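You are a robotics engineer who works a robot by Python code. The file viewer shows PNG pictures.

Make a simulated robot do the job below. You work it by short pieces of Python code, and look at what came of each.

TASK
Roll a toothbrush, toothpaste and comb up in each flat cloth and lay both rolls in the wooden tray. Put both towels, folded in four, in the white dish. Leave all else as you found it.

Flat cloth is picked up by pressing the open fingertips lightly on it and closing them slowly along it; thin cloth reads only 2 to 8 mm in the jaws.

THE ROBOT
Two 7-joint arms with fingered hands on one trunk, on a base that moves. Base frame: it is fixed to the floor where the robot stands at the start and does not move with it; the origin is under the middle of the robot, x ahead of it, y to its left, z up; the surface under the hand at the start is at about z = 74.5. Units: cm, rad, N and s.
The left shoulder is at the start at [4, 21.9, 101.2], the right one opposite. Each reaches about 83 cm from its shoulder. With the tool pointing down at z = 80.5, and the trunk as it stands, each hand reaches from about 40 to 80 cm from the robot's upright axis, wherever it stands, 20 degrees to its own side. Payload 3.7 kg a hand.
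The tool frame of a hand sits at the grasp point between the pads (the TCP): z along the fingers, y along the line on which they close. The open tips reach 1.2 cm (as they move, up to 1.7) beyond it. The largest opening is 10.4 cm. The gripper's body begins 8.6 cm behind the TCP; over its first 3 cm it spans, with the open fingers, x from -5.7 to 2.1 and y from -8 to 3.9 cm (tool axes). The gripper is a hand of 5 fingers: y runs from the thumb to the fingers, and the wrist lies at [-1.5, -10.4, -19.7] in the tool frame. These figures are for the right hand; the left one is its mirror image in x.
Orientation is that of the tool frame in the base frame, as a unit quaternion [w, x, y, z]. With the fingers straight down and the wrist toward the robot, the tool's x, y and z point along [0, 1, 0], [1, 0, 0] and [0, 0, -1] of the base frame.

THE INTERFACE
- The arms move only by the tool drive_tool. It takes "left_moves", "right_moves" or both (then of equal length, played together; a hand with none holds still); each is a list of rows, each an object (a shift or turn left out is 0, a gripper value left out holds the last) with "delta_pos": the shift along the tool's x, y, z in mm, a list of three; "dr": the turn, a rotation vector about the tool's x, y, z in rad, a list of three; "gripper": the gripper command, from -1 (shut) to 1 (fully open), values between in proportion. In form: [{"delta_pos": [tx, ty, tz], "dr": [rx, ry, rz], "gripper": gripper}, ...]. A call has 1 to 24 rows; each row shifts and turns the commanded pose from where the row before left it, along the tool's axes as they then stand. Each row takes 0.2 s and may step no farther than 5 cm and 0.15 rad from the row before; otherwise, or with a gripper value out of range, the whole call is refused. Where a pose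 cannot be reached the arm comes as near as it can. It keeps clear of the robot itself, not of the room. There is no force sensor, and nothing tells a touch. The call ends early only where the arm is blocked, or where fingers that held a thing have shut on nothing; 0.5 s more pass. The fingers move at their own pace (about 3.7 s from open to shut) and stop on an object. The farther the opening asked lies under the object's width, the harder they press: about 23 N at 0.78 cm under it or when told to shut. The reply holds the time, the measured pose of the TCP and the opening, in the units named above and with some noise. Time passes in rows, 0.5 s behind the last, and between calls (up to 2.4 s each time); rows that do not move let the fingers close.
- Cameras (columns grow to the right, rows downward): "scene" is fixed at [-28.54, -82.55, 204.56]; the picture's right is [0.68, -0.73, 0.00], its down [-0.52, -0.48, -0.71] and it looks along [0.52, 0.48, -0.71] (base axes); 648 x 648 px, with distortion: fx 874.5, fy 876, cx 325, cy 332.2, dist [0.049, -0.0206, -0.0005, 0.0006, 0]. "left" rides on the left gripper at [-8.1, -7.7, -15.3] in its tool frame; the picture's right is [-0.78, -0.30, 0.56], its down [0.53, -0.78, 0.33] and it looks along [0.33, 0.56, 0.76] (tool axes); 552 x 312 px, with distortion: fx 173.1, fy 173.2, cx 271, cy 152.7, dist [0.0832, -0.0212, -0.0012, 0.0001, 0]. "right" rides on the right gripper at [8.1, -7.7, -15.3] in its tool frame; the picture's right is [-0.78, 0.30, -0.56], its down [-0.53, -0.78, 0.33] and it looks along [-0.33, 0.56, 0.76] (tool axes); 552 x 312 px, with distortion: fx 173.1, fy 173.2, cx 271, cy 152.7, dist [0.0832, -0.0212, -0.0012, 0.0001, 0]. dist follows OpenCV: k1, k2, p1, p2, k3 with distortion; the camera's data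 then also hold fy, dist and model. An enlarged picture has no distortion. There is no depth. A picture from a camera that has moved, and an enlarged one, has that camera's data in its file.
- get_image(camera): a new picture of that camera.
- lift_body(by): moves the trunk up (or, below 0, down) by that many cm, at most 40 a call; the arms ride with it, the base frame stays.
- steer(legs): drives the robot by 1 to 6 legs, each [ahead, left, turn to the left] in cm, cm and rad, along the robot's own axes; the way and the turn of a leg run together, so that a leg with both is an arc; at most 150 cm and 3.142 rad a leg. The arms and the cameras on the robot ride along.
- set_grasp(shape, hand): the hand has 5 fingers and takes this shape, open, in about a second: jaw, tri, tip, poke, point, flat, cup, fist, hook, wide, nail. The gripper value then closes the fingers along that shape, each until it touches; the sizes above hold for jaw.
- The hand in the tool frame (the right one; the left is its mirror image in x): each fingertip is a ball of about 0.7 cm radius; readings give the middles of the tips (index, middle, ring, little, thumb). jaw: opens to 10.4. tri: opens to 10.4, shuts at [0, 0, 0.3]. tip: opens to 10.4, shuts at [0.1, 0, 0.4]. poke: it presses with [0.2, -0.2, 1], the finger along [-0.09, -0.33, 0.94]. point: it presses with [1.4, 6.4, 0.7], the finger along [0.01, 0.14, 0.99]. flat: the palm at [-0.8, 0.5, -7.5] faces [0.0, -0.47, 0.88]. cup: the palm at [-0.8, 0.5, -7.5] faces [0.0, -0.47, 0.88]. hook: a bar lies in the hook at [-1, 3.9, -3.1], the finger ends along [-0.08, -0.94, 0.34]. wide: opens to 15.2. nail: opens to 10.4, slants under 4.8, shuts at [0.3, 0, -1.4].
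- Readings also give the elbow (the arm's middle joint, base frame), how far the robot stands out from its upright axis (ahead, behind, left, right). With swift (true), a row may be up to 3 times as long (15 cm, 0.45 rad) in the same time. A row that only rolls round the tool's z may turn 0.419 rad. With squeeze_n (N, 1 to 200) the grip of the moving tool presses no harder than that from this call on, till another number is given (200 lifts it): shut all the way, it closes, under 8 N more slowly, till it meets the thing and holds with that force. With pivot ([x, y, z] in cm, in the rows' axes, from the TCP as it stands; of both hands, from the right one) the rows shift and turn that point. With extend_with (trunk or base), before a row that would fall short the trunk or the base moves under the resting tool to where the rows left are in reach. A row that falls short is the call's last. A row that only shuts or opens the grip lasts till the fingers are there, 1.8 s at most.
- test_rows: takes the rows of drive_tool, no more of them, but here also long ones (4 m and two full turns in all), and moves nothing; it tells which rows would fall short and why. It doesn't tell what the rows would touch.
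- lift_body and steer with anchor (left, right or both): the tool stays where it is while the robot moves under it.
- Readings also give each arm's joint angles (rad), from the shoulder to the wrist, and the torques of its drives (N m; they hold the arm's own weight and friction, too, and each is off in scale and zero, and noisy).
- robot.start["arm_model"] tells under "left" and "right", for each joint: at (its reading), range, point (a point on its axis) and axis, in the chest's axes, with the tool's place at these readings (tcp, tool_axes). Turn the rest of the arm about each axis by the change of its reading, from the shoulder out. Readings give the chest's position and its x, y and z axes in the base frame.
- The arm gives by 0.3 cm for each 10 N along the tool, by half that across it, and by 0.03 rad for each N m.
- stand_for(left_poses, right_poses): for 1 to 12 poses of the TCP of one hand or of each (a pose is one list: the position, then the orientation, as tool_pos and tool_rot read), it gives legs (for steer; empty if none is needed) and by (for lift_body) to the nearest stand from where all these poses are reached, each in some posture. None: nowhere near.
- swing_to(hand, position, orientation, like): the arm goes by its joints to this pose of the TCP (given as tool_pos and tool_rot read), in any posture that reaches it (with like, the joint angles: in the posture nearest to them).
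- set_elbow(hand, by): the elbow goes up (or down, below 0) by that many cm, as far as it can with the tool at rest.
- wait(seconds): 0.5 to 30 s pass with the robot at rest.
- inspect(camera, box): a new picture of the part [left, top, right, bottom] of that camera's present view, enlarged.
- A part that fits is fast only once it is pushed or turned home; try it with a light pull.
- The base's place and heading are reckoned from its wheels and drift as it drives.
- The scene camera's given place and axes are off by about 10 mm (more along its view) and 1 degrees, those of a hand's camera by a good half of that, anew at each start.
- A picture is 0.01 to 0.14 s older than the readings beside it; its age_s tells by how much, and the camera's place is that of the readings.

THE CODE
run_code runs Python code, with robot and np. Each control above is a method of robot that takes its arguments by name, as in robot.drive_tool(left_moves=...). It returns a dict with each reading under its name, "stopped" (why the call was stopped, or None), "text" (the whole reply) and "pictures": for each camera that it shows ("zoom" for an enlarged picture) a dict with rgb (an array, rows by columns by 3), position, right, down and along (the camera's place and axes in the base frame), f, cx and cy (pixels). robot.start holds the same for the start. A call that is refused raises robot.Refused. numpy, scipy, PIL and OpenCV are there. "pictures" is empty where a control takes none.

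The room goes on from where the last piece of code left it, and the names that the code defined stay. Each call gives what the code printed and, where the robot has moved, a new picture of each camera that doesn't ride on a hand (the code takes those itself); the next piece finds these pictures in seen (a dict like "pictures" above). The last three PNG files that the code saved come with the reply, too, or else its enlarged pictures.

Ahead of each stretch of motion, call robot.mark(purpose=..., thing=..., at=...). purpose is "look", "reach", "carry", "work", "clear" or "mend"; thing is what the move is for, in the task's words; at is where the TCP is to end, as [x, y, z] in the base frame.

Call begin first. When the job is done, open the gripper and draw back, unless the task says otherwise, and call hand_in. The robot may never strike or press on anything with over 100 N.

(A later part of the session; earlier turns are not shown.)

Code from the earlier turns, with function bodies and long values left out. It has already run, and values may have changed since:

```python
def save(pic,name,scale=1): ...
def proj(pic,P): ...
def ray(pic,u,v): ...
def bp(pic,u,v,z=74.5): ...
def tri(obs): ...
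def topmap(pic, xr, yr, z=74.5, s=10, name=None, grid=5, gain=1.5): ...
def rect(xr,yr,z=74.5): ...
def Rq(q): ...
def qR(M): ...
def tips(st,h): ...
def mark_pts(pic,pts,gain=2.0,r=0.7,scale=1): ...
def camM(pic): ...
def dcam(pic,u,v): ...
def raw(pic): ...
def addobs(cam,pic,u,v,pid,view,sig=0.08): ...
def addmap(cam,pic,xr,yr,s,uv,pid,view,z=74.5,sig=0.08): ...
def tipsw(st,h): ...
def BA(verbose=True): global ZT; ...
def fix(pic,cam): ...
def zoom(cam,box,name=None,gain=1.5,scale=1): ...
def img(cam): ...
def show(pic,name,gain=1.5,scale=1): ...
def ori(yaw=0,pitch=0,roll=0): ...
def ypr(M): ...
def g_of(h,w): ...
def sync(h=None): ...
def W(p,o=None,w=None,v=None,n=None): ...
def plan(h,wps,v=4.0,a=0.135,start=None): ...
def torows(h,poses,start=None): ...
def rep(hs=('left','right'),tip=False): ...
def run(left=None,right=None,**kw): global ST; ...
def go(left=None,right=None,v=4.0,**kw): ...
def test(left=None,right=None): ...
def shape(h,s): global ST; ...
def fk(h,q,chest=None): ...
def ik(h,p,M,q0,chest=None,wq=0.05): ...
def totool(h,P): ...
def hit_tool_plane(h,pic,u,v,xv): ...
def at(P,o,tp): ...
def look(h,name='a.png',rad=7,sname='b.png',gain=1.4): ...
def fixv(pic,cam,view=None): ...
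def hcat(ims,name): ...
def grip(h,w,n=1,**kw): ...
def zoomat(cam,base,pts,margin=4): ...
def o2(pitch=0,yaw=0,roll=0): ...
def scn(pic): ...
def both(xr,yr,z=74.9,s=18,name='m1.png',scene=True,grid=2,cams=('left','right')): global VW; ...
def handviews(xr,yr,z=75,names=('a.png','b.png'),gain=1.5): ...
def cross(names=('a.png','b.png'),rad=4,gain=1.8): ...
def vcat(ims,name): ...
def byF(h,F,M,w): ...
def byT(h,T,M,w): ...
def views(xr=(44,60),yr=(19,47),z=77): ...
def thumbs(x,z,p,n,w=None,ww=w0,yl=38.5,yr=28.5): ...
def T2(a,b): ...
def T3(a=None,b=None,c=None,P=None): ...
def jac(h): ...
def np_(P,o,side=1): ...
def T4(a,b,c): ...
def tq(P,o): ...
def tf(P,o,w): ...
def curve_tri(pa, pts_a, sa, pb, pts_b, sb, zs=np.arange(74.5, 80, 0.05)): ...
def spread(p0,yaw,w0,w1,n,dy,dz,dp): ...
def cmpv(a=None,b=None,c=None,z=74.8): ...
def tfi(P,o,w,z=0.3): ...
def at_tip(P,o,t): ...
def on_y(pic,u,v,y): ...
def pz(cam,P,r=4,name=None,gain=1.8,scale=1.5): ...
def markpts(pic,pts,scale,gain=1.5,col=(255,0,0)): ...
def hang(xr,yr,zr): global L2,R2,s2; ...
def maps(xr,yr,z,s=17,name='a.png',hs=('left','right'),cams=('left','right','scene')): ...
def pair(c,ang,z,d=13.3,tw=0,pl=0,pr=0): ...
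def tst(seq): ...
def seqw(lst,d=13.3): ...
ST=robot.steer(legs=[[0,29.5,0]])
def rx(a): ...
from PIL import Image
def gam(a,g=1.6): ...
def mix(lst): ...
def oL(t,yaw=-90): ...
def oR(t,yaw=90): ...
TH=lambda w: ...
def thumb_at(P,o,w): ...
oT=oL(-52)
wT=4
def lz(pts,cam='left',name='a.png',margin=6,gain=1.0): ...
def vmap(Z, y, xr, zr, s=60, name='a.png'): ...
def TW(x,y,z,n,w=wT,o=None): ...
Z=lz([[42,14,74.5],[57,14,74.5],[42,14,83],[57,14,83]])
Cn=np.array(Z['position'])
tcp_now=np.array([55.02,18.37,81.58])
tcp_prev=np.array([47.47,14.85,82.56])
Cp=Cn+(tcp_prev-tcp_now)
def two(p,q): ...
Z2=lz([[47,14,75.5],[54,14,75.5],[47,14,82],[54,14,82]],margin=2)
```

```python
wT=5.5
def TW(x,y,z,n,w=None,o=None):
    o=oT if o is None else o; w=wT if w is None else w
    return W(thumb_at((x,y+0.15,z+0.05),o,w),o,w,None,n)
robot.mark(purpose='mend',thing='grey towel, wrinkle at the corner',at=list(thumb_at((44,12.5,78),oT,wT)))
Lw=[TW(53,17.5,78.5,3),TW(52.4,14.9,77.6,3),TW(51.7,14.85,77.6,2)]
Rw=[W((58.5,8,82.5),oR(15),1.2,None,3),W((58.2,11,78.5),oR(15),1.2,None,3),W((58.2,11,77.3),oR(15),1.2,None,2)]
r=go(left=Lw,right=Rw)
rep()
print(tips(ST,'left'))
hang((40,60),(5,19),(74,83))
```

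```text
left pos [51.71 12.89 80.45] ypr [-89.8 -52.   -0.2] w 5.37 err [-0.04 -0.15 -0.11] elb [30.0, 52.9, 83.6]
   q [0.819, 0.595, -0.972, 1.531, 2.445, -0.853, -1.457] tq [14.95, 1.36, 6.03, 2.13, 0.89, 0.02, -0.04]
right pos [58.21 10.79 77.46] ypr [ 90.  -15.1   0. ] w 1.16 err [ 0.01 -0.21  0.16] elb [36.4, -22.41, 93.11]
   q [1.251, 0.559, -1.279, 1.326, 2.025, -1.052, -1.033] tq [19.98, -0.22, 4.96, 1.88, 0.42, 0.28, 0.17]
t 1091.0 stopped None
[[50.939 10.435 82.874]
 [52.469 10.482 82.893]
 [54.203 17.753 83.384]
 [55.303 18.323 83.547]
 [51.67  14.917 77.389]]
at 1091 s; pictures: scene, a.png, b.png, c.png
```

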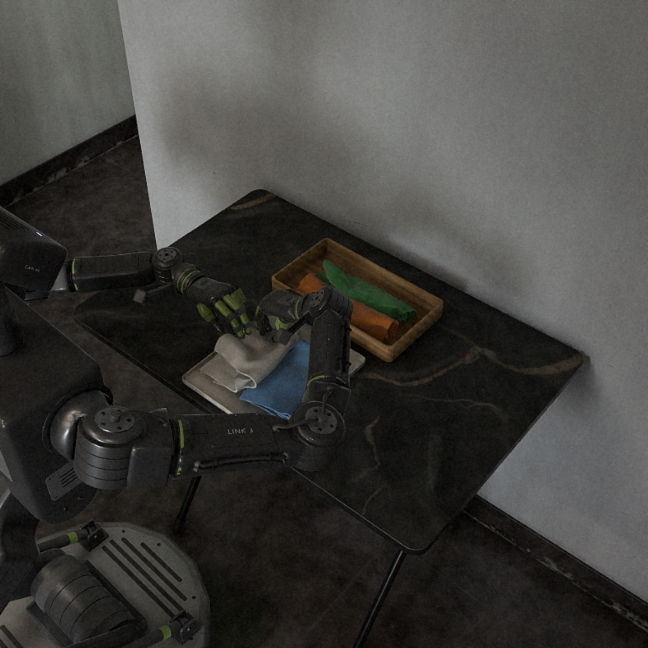

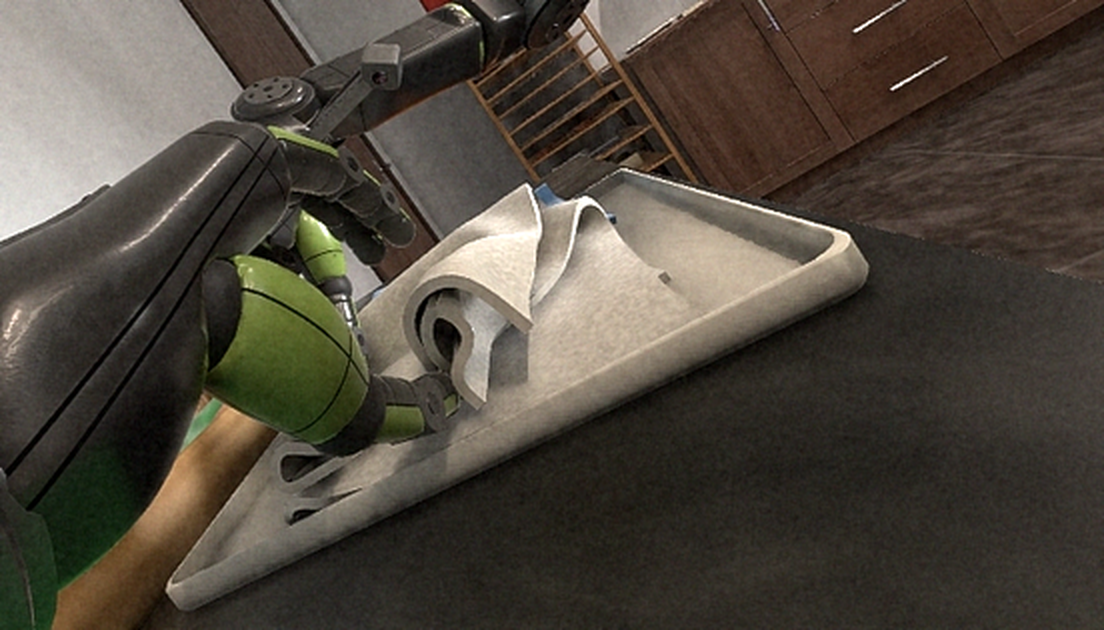

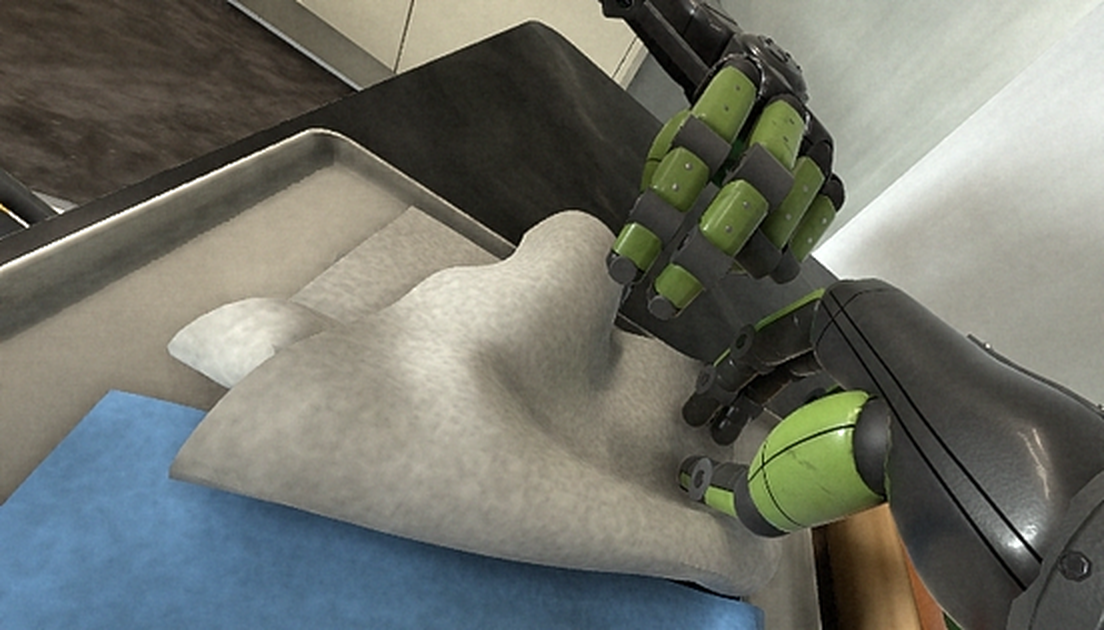

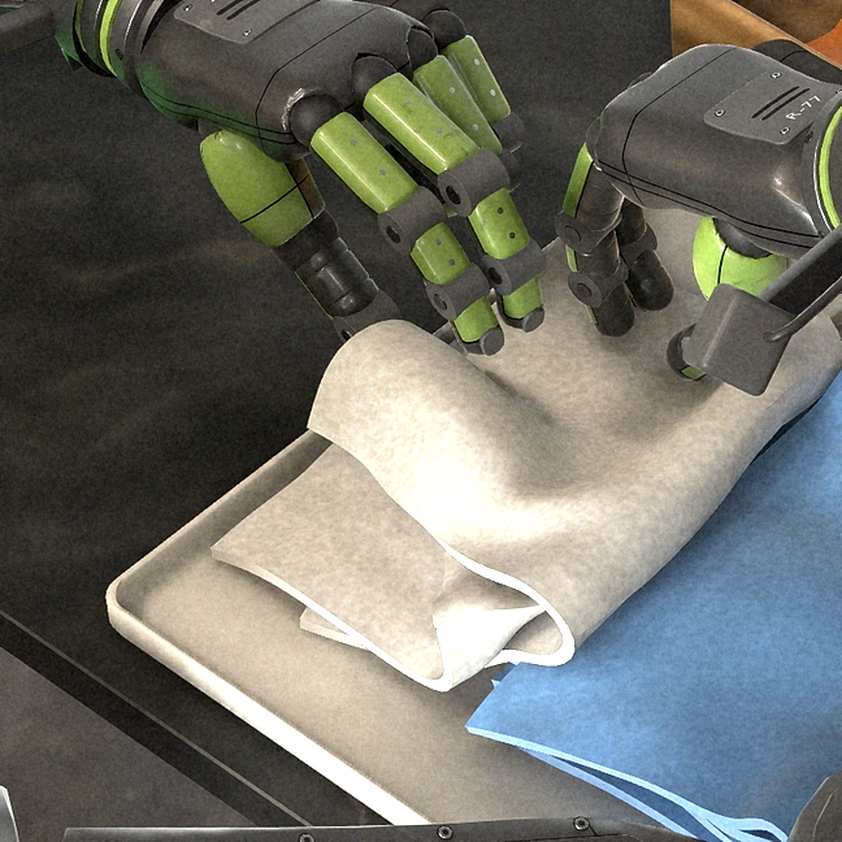

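```python
r=go(left=[TW(50,14.6,77.8,3),TW(48.3,13.8,78.3,3)])
rep(('left',))
hang((40,60),(5,19),(74,83))
```

```text
left pos [48.27 11.9  81.23] ypr [-89.9 -51.8  -0.2] w 5.38 err [-0.08 -0.09 -0.03] elb [28.7, 54.29, 83.4]
   q [0.78, 0.646, -0.984, 1.698, 2.4, -0.752, -1.393] tq [13.37, 2.14, 6.08, 2.43, 0.88, 0.15, -0.04]
t 1092.6 stopped None
at 1093 s; pictures: scene, a.png, b.png, c.png
```

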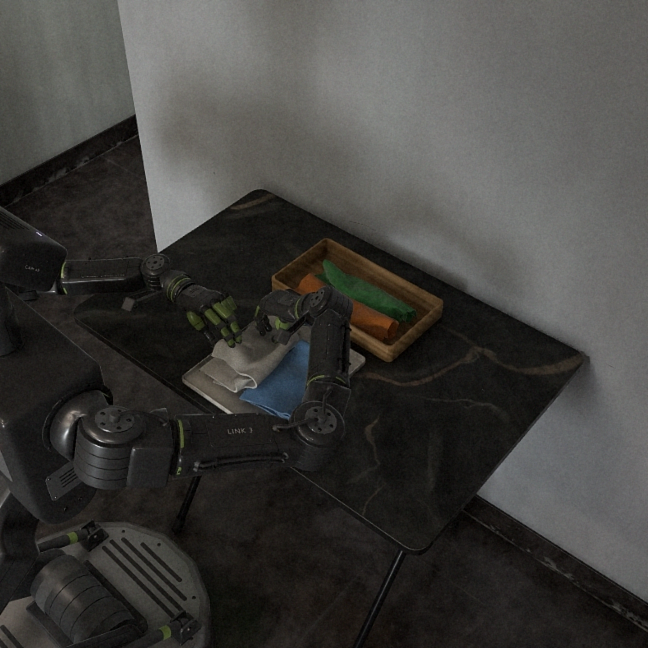

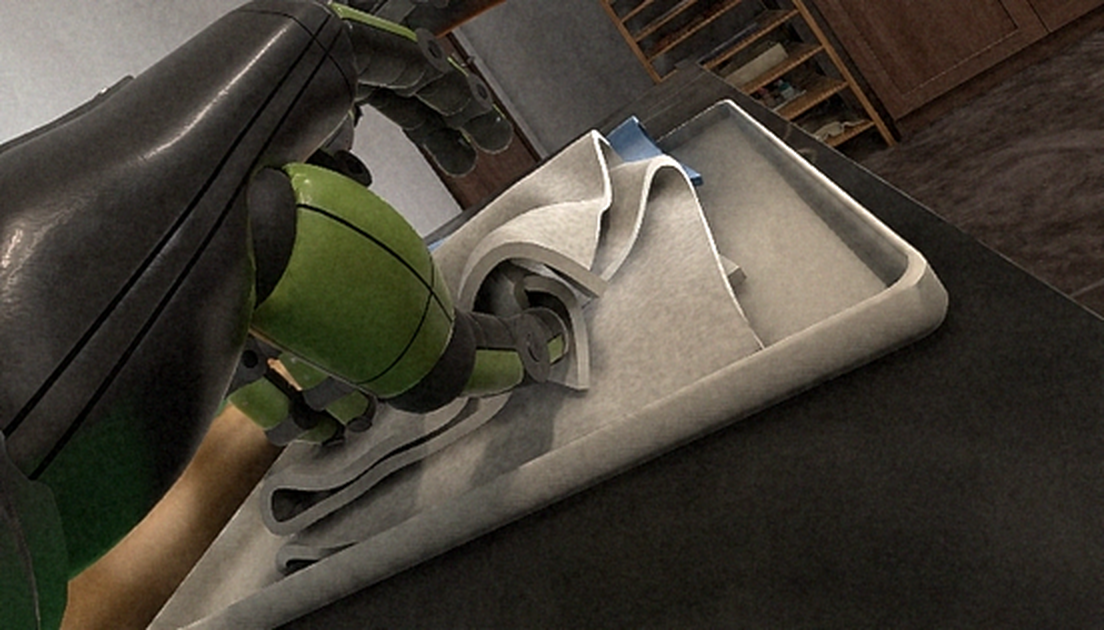

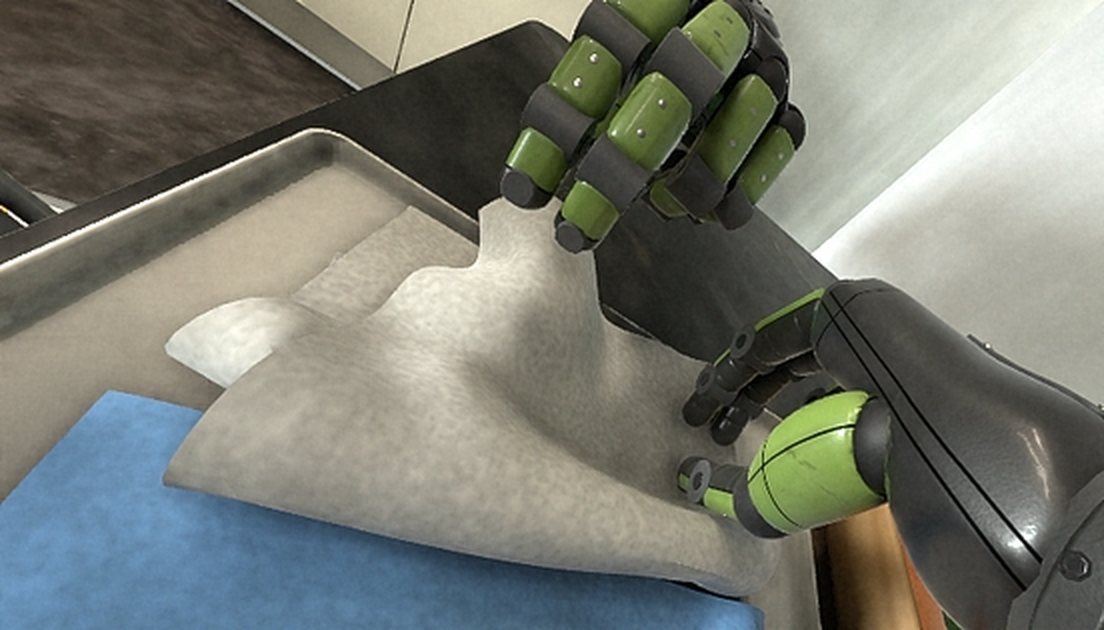

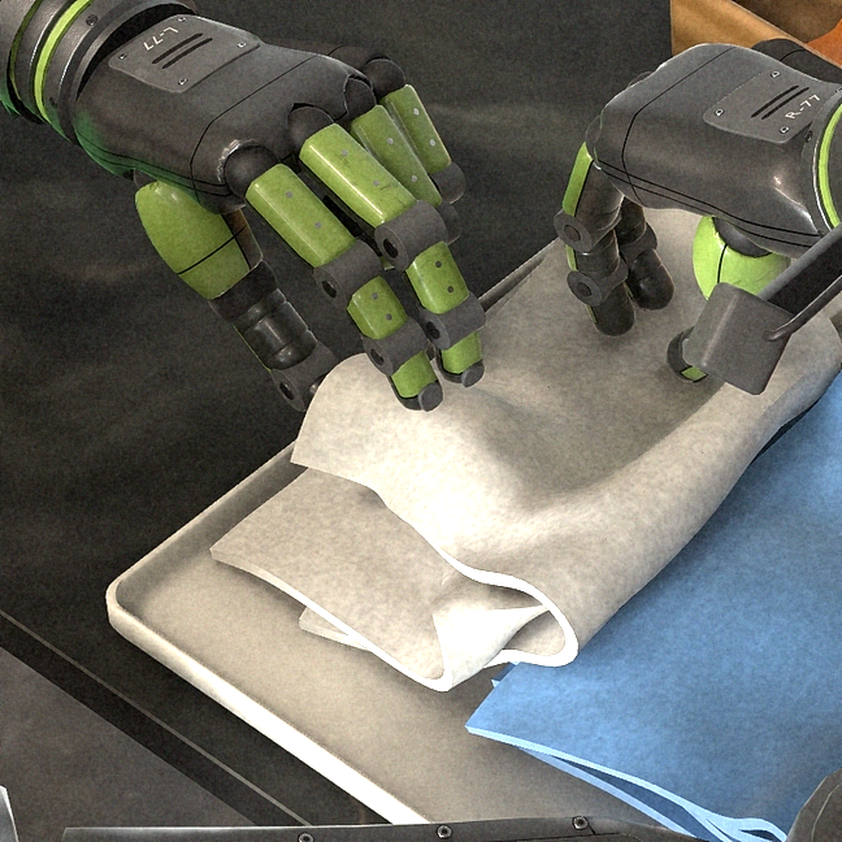

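```python
Z=lz([[42,13,75],[53,13,75],[42,13,82],[53,13,82]],margin=2)
vmap(Z,13.5,(41,55),(74,83),75,'b.png')
```

```text
at 1093 s; pictures: b.png
```

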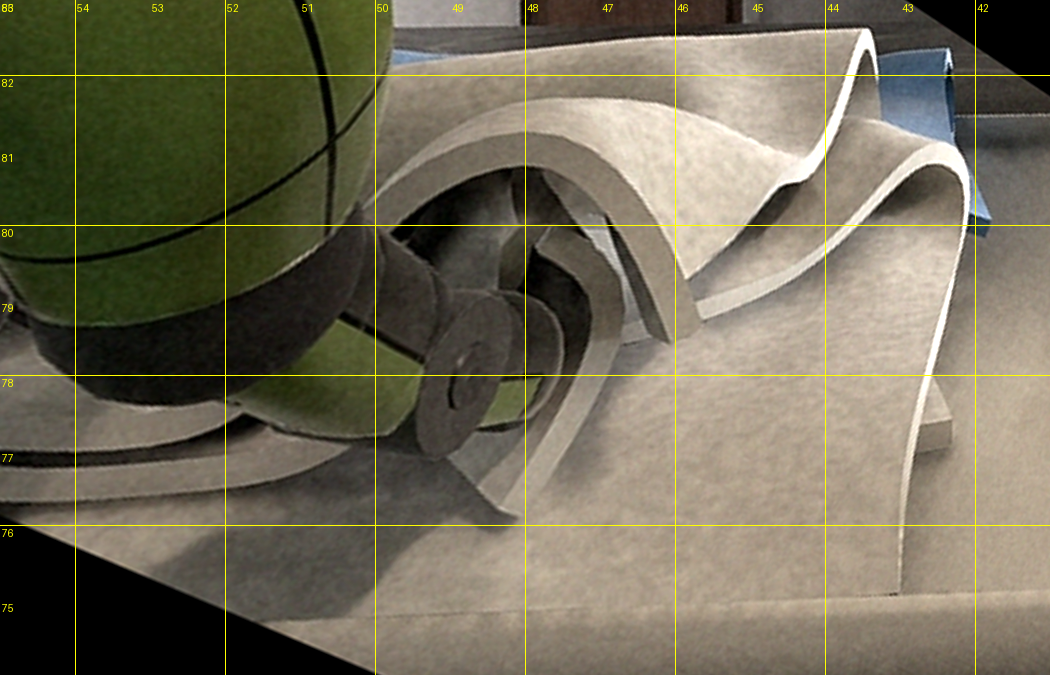

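```python
r=go(left=[TW(47,13,79.6,3),TW(44.8,12.3,79.8,4)])
rep(('left',))
hang((38,60),(3,19),(74,83))
Z=lz([[40,13,75],[52,13,75],[40,13,82],[52,13,82]],margin=2)
vmap(Z,13,(39,53),(74,83),75,'b.png')
```

```text
left pos [44.8  10.39 82.67] ypr [-89.8 -51.8  -0.2] w 5.38 err [-0.05 -0.1  -0.09] elb [28.3, 55.39, 84.1]
   q [0.792, 0.691, -1.044, 1.859, 2.363, -0.62, -1.316] tq [12.67, 2.53, 6.28, 2.56, 0.68, 0.26, -0.04]
t 1094.5 stopped None
at 1094 s; pictures: scene, a.png, c.png, b.png
```

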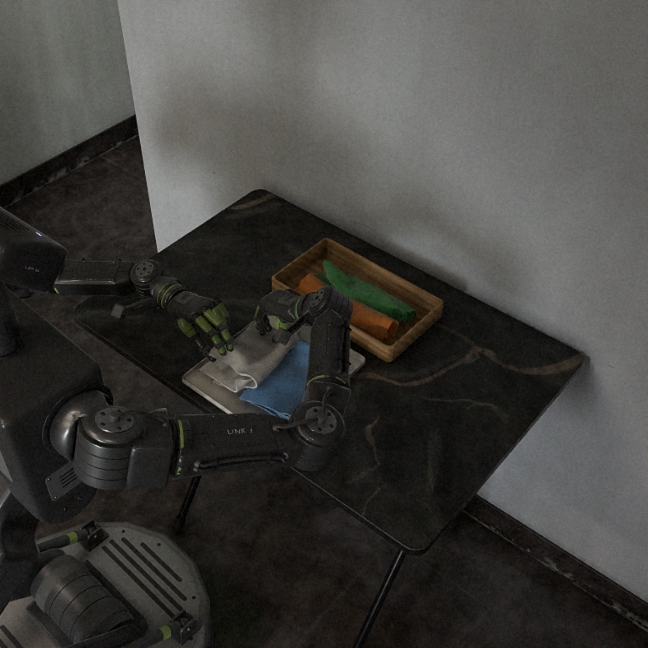

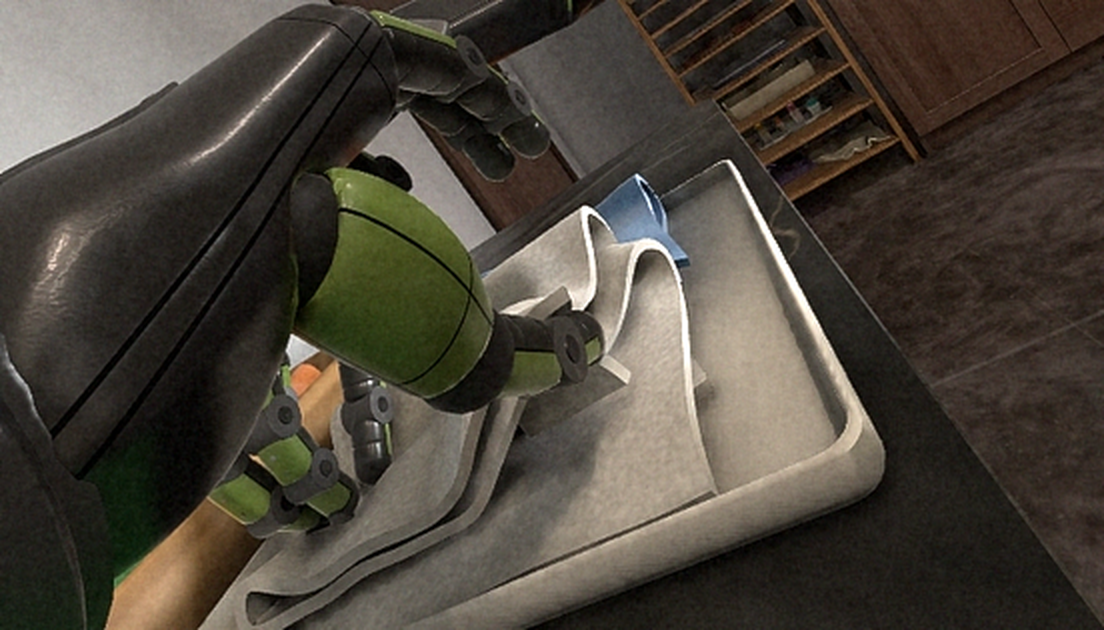

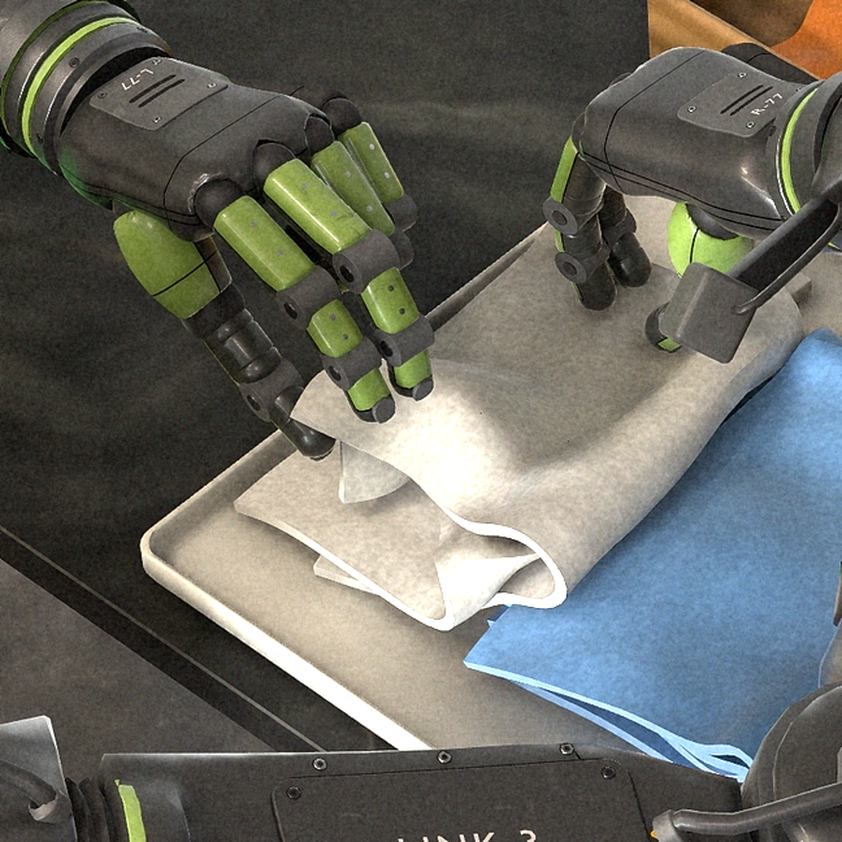

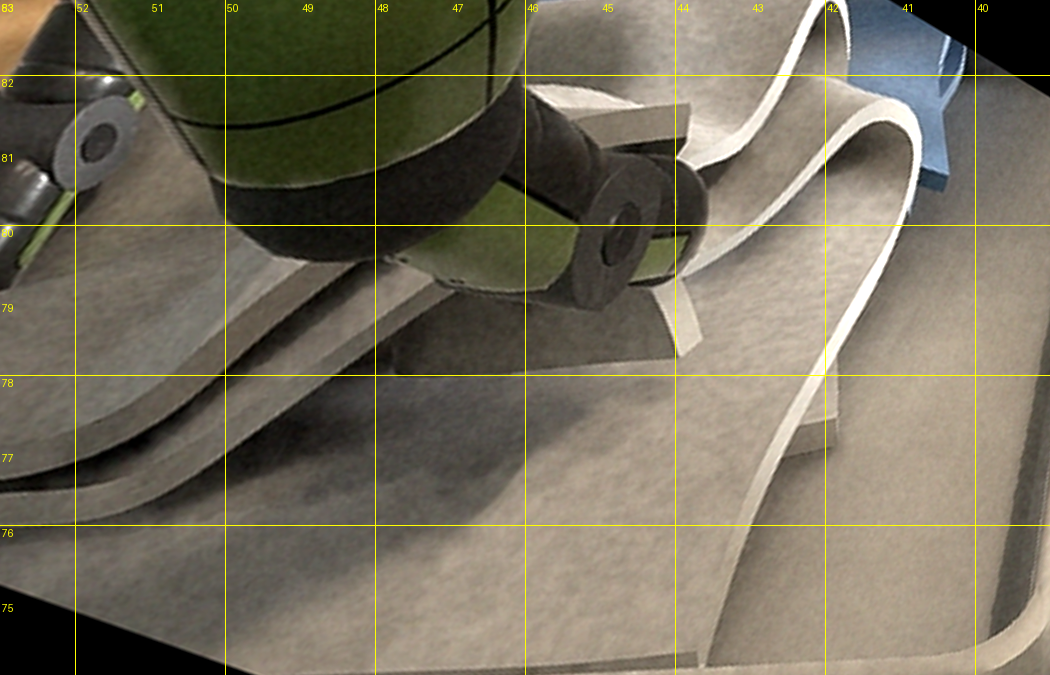

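```python
print(T3((627,384),None,(343,500)),T3((568,290),None,(291,412)))
r=go(left=[TW(48.6,13,79.2,4),TW(49.2,10.6,79.6,3),TW(48,9.8,81.2,3)])
rep(('left',))
hang((38,60),(3,19),(74,84))
Z=lz([[40,11,75],[53,11,75],[40,11,83],[53,11,83]],margin=2)
vmap(Z,11,(39,54),(74,84),70,'b.png')
```

```text
(array([44.84, 11.3 , 77.  ]), array([0.16, 0.16])) (array([44.  , 12.6 , 81.04]), array([0.09, 0.09]))
left pos [48.    7.9  84.15] ypr [-89.8 -51.8  -0.3] w 5.38 err [-0.05 -0.09 -0.01] elb [31.22, 52.59, 84.7]
   q [0.881, 0.585, -1.061, 1.733, 2.346, -0.641, -1.276] tq [14.32, 1.11, 6.47, 1.92, 0.74, 0.18, -0.07]
t 1096.8 stopped None
at 1097 s; pictures: scene, a.png, c.png, b.png
```

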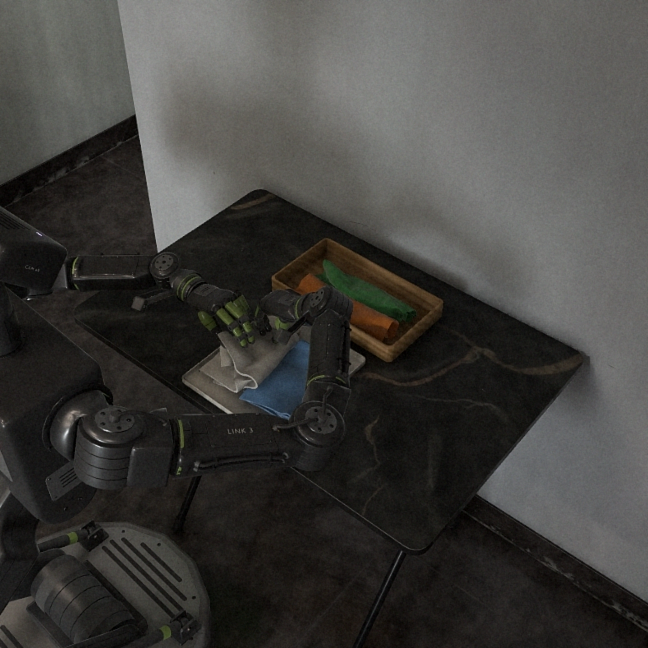

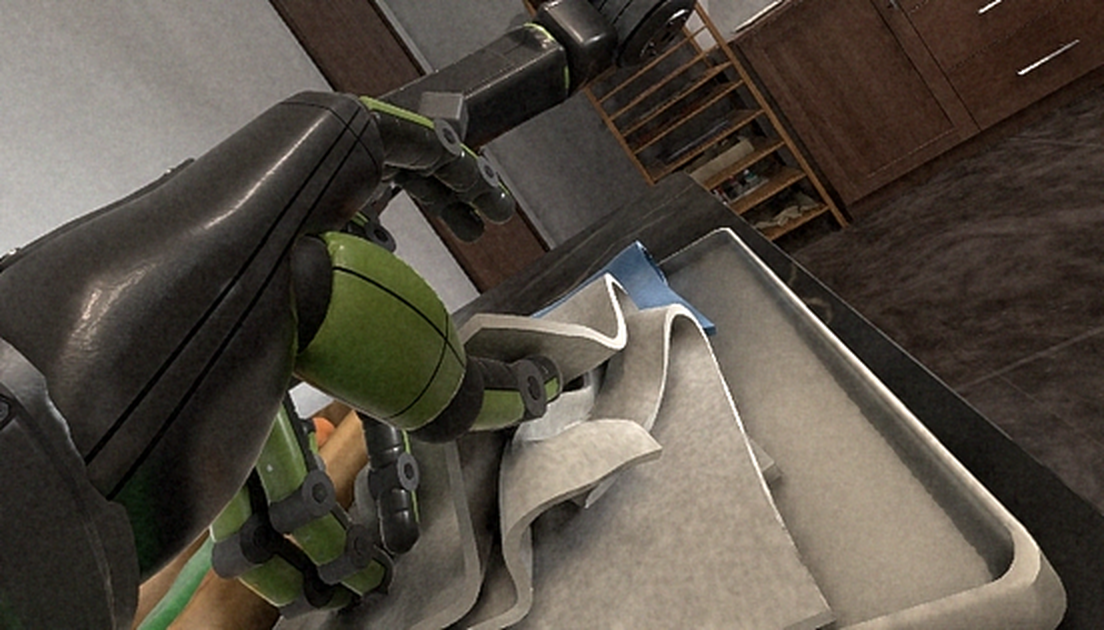

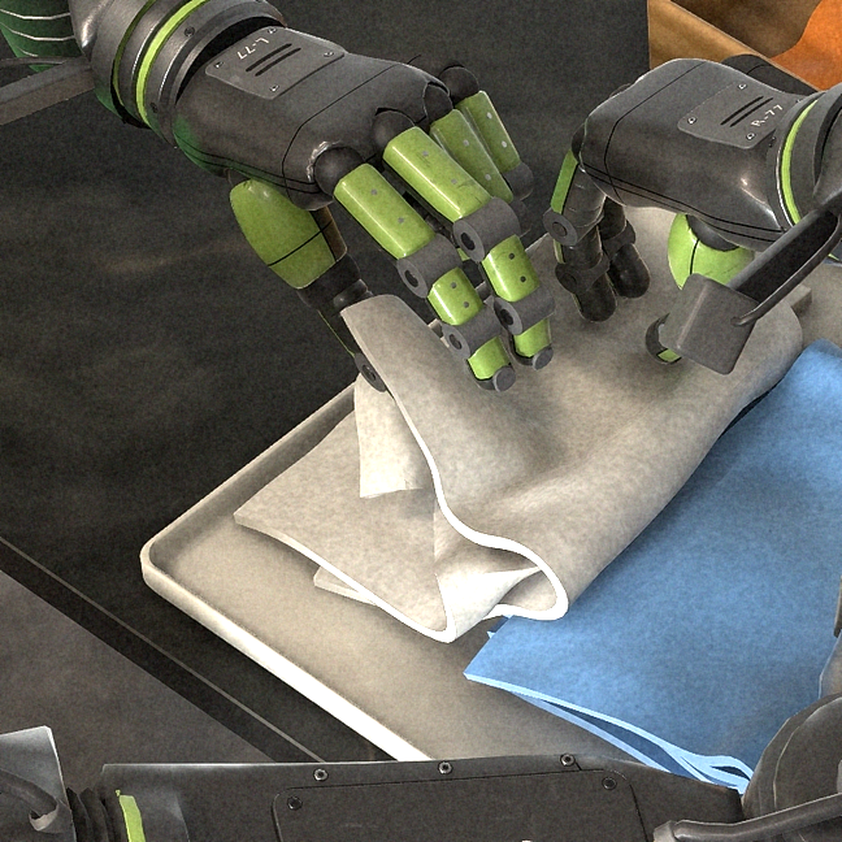

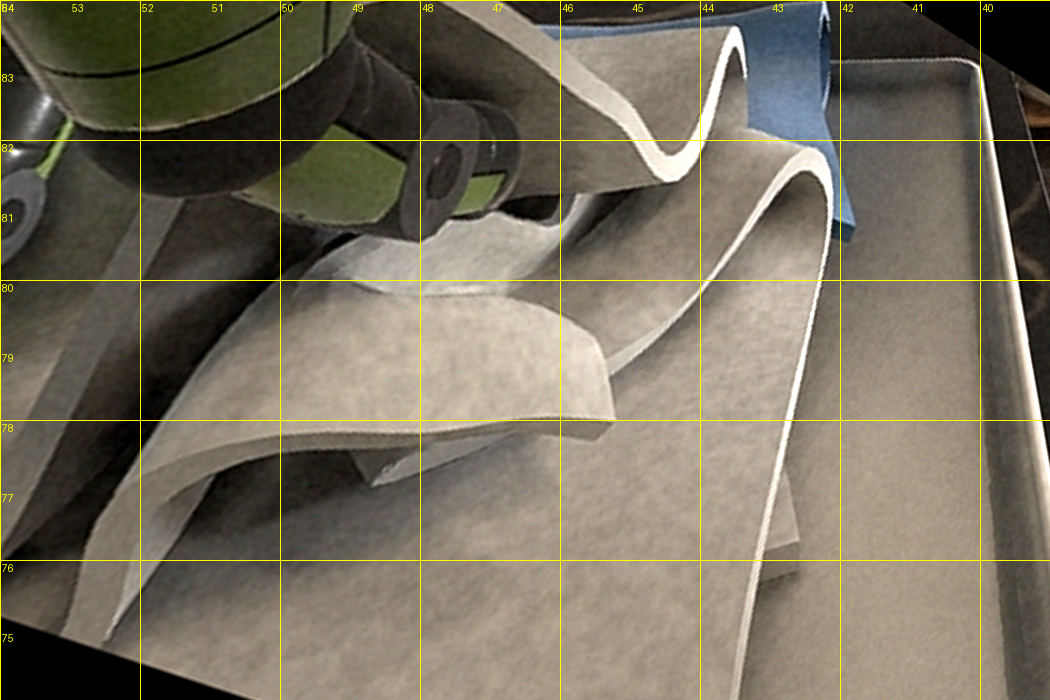

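```python
rep()
hang((38,60),(3,19),(74,84))
Z2=lz([[42,10,75],[53,15,75],[42,10,82],[53,15,82]],margin=3)
Image.fromarray(np.clip(Z2['rgb']*1.5,0,255).astype('uint8')).resize((1104,630),Image.LANCZOS).save('b.png')
```

```text
left pos [48.    7.9  84.15] ypr [-89.8 -51.8  -0.3] w 5.38 err [-0.05 -0.09 -0.01] elb [31.22, 52.59, 84.7]
   q [0.881, 0.585, -1.061, 1.733, 2.346, -0.641, -1.276] tq [14.32, 1.11, 6.47, 1.92, 0.74, 0.18, -0.07]
right pos [58.21 10.82 77.47] ypr [ 90.  -15.1   0. ] w 1.24 err [ 0.01 -0.18  0.17] elb [36.4, -22.4, 93.19]
   q [1.251, 0.557, -1.279, 1.326, 2.025, -1.052, -1.033] tq [19.72, 0.39, 4.86, 1.65, 0.32, 0.21, 0.15]
t 1096.8 stopped None
at 1097 s; pictures: a.png, c.png, b.png
```

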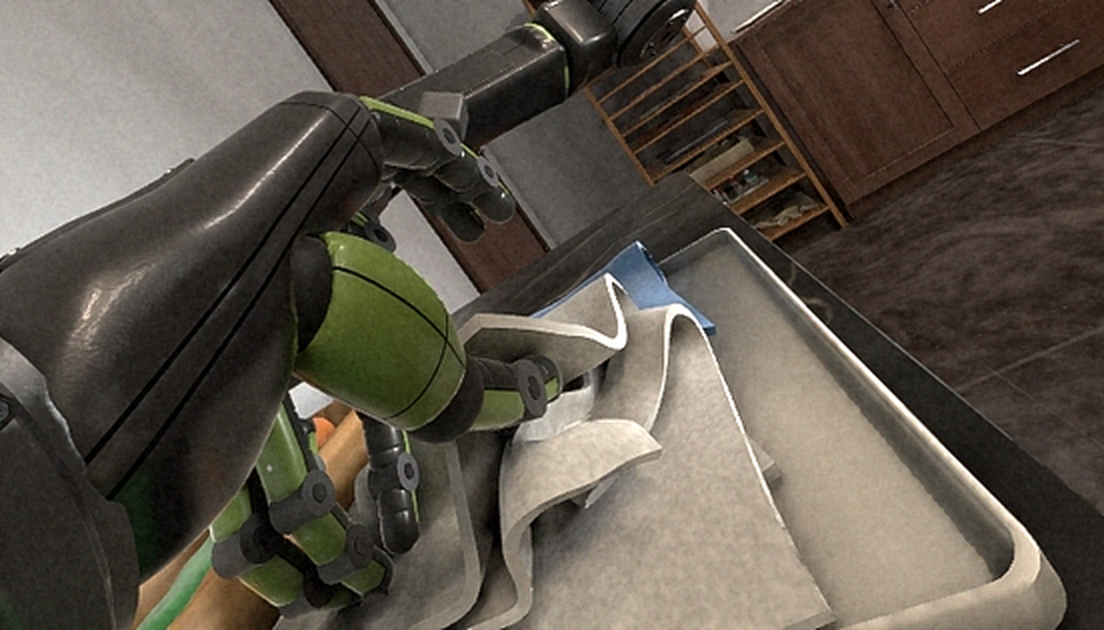

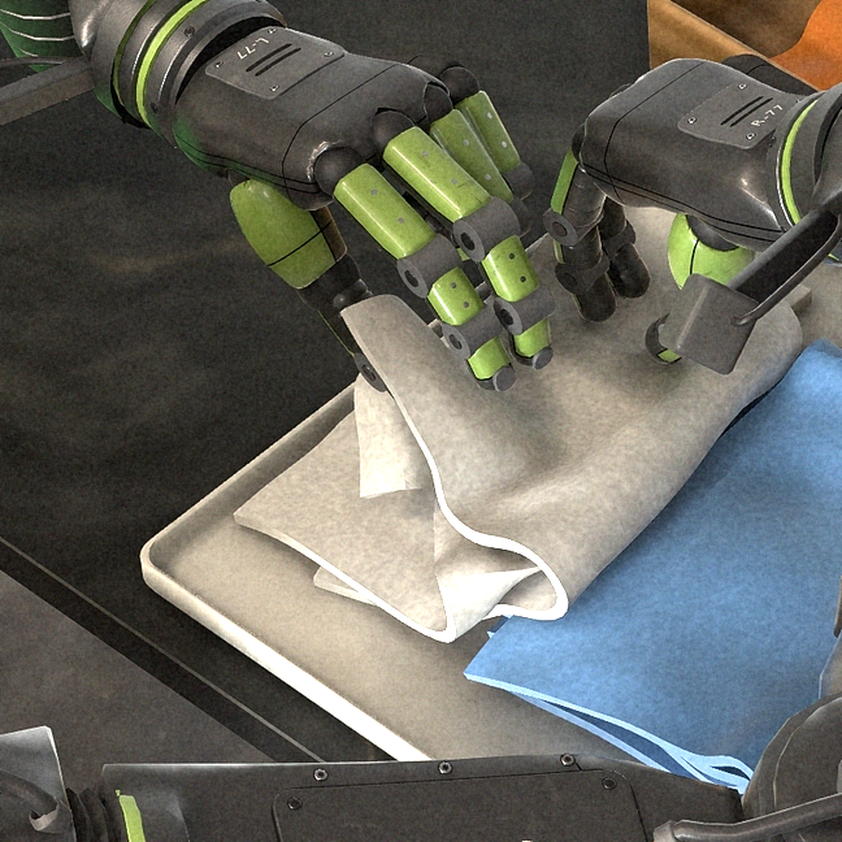

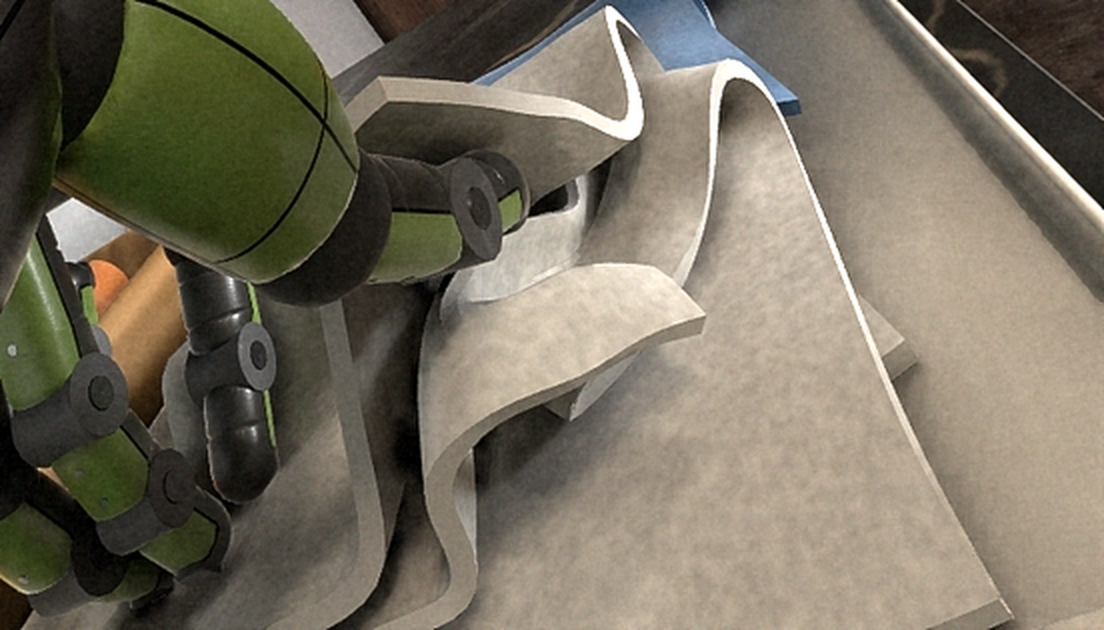

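```python
print(T3((662,448),None,(361,495)))
robot.mark(purpose='mend',thing='grey towel, wrinkle at the corner',at=list(thumb_at((53,6,82.5),oT,wT)))
Rw=[W((58.2,11,81),oR(15),1.2,None,2),W((58,-14,89),oR(10,70),1.2,None,7)]
r=go(right=Rw)
r=go(left=[TW(50.5,8,83,3),TW(53,6,82.8,3)])
rep(('left',))
hang((38,62),(0,19),(74,86))
```

```text
(array([45.35, 10.87, 77.67]), array([0.12, 0.12]))
left pos [53.05  3.95 85.66] ypr [-89.8 -51.8  -0.5] w 5.38 err [-0.   -0.24 -0.1 ] elb [34.9, 47.6, 85.99]
   q [0.995, 0.41, -1.077, 1.489, 2.363, -0.7, -1.285] tq [16.99, 0.17, 6.64, 2.3, 0.66, 0.36, 0.01]
t 1102.2 stopped None
at 1102 s; pictures: scene, a.png, b.png, c.png
```

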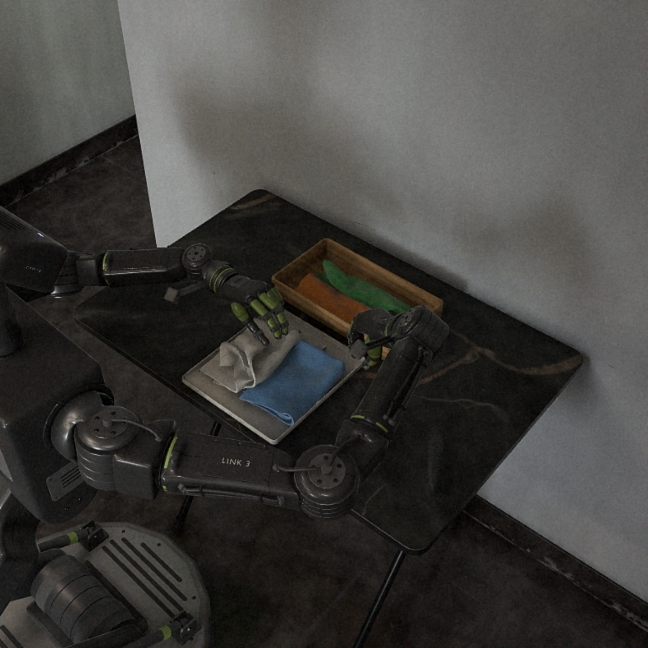

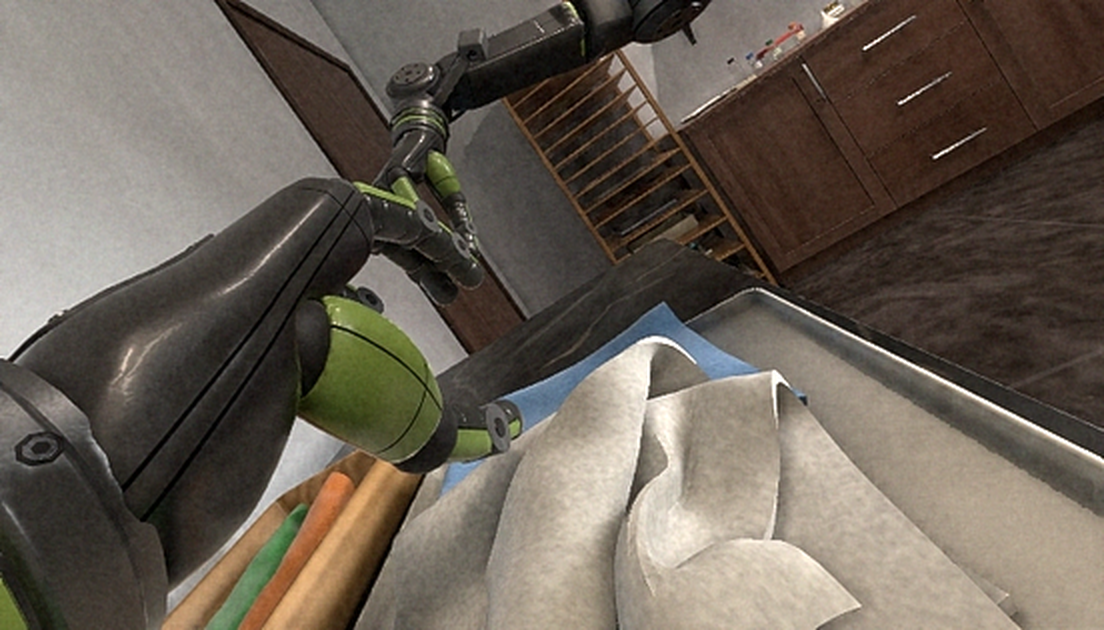

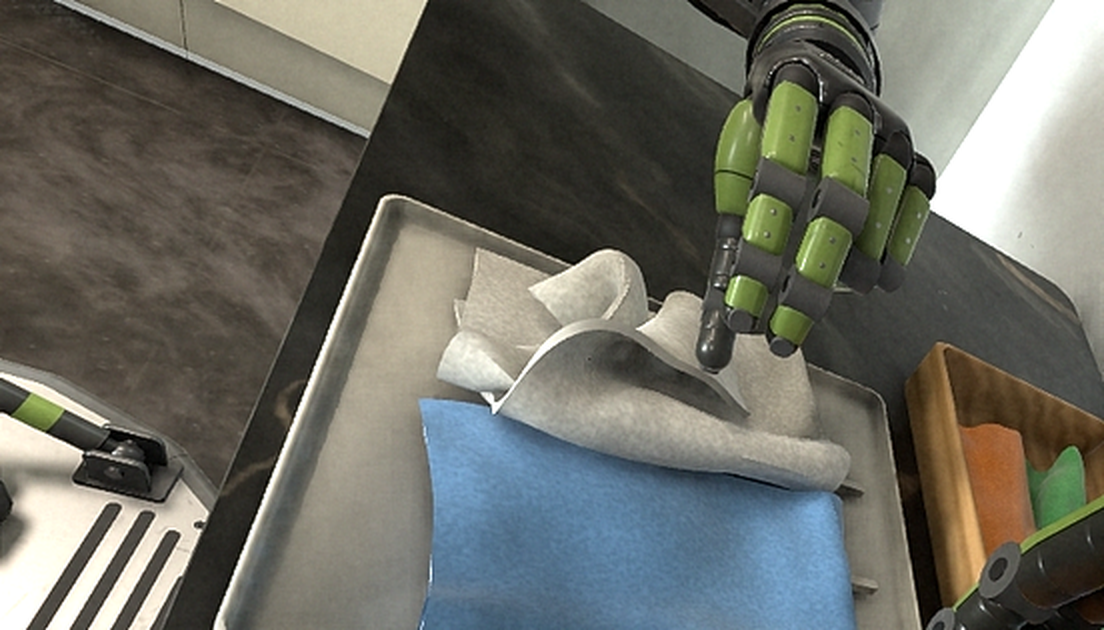

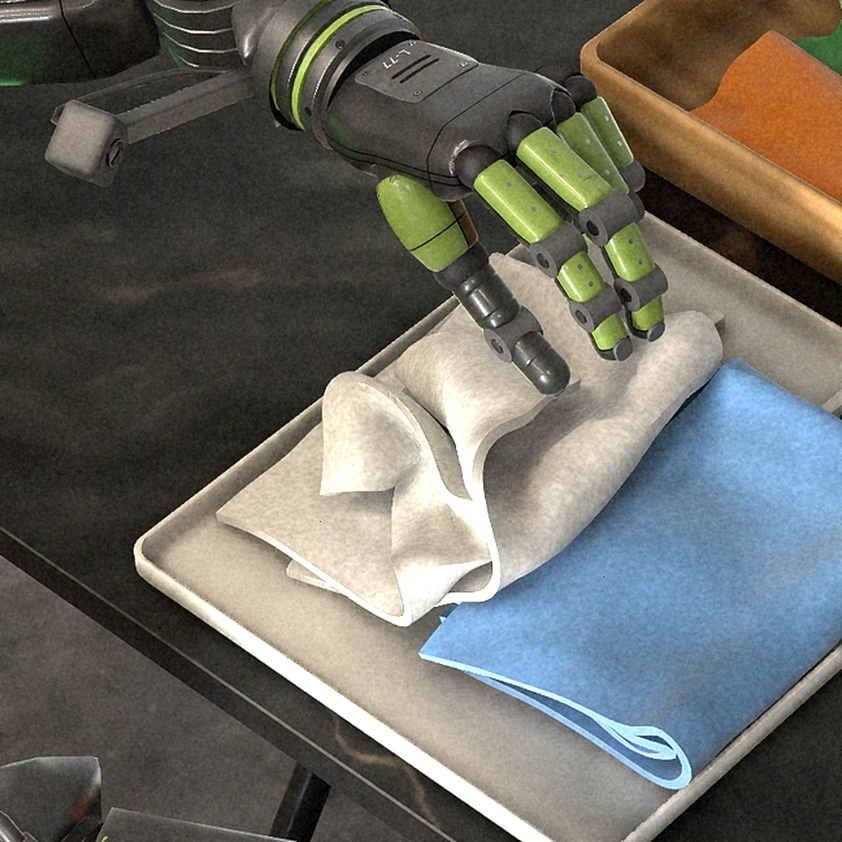

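```python
print('tip',T3((860,607),(529,289),(321,495)))
print('knee',T3(None,(612,250),(345,373)))
print('top corner',T3(None,(750,414),(578,384)))
wT=4
robot.mark(purpose='mend',thing='grey towel, wrinkle at the corner',at=list(thumb_at((47.5,16.5,78.3),oT,wT)))
r=go(left=[TW(51,11,84,2),TW(48.5,17,81.5,3),TW(48.5,17.3,78.6,2)])
rep(('left',))
hang((38,62),(0,19),(74,84))
Z=lz([[41,12,75],[54,12,75],[41,12,82],[54,12,82]],margin=2)
vmap(Z,12,(40,55),(74,84),70,'b.png')
```

```text
tip (array([45.56, 11.47, 77.32]), array([0.07, 0.23, 0.25]))
knee (array([48.64, 13.34, 80.14]), array([0.09, 0.09]))
top corner (array([56.44,  8.19, 77.86]), array([0.28, 0.28]))
left pos [48.57 15.77 80.89] ypr [-89.8 -51.8  -0.2] w 4.04 err [ 0.02 -0.18 -0.08] elb [27.11, 56.1, 83.71]
   q [0.738, 0.716, -0.923, 1.681, 2.457, -0.843, -1.445] tq [14.03, 2.54, 5.95, 1.98, 0.82, 0.03, -0.03]
t 1104.0 stopped None
at 1104 s; pictures: scene, a.png, c.png, b.png
```

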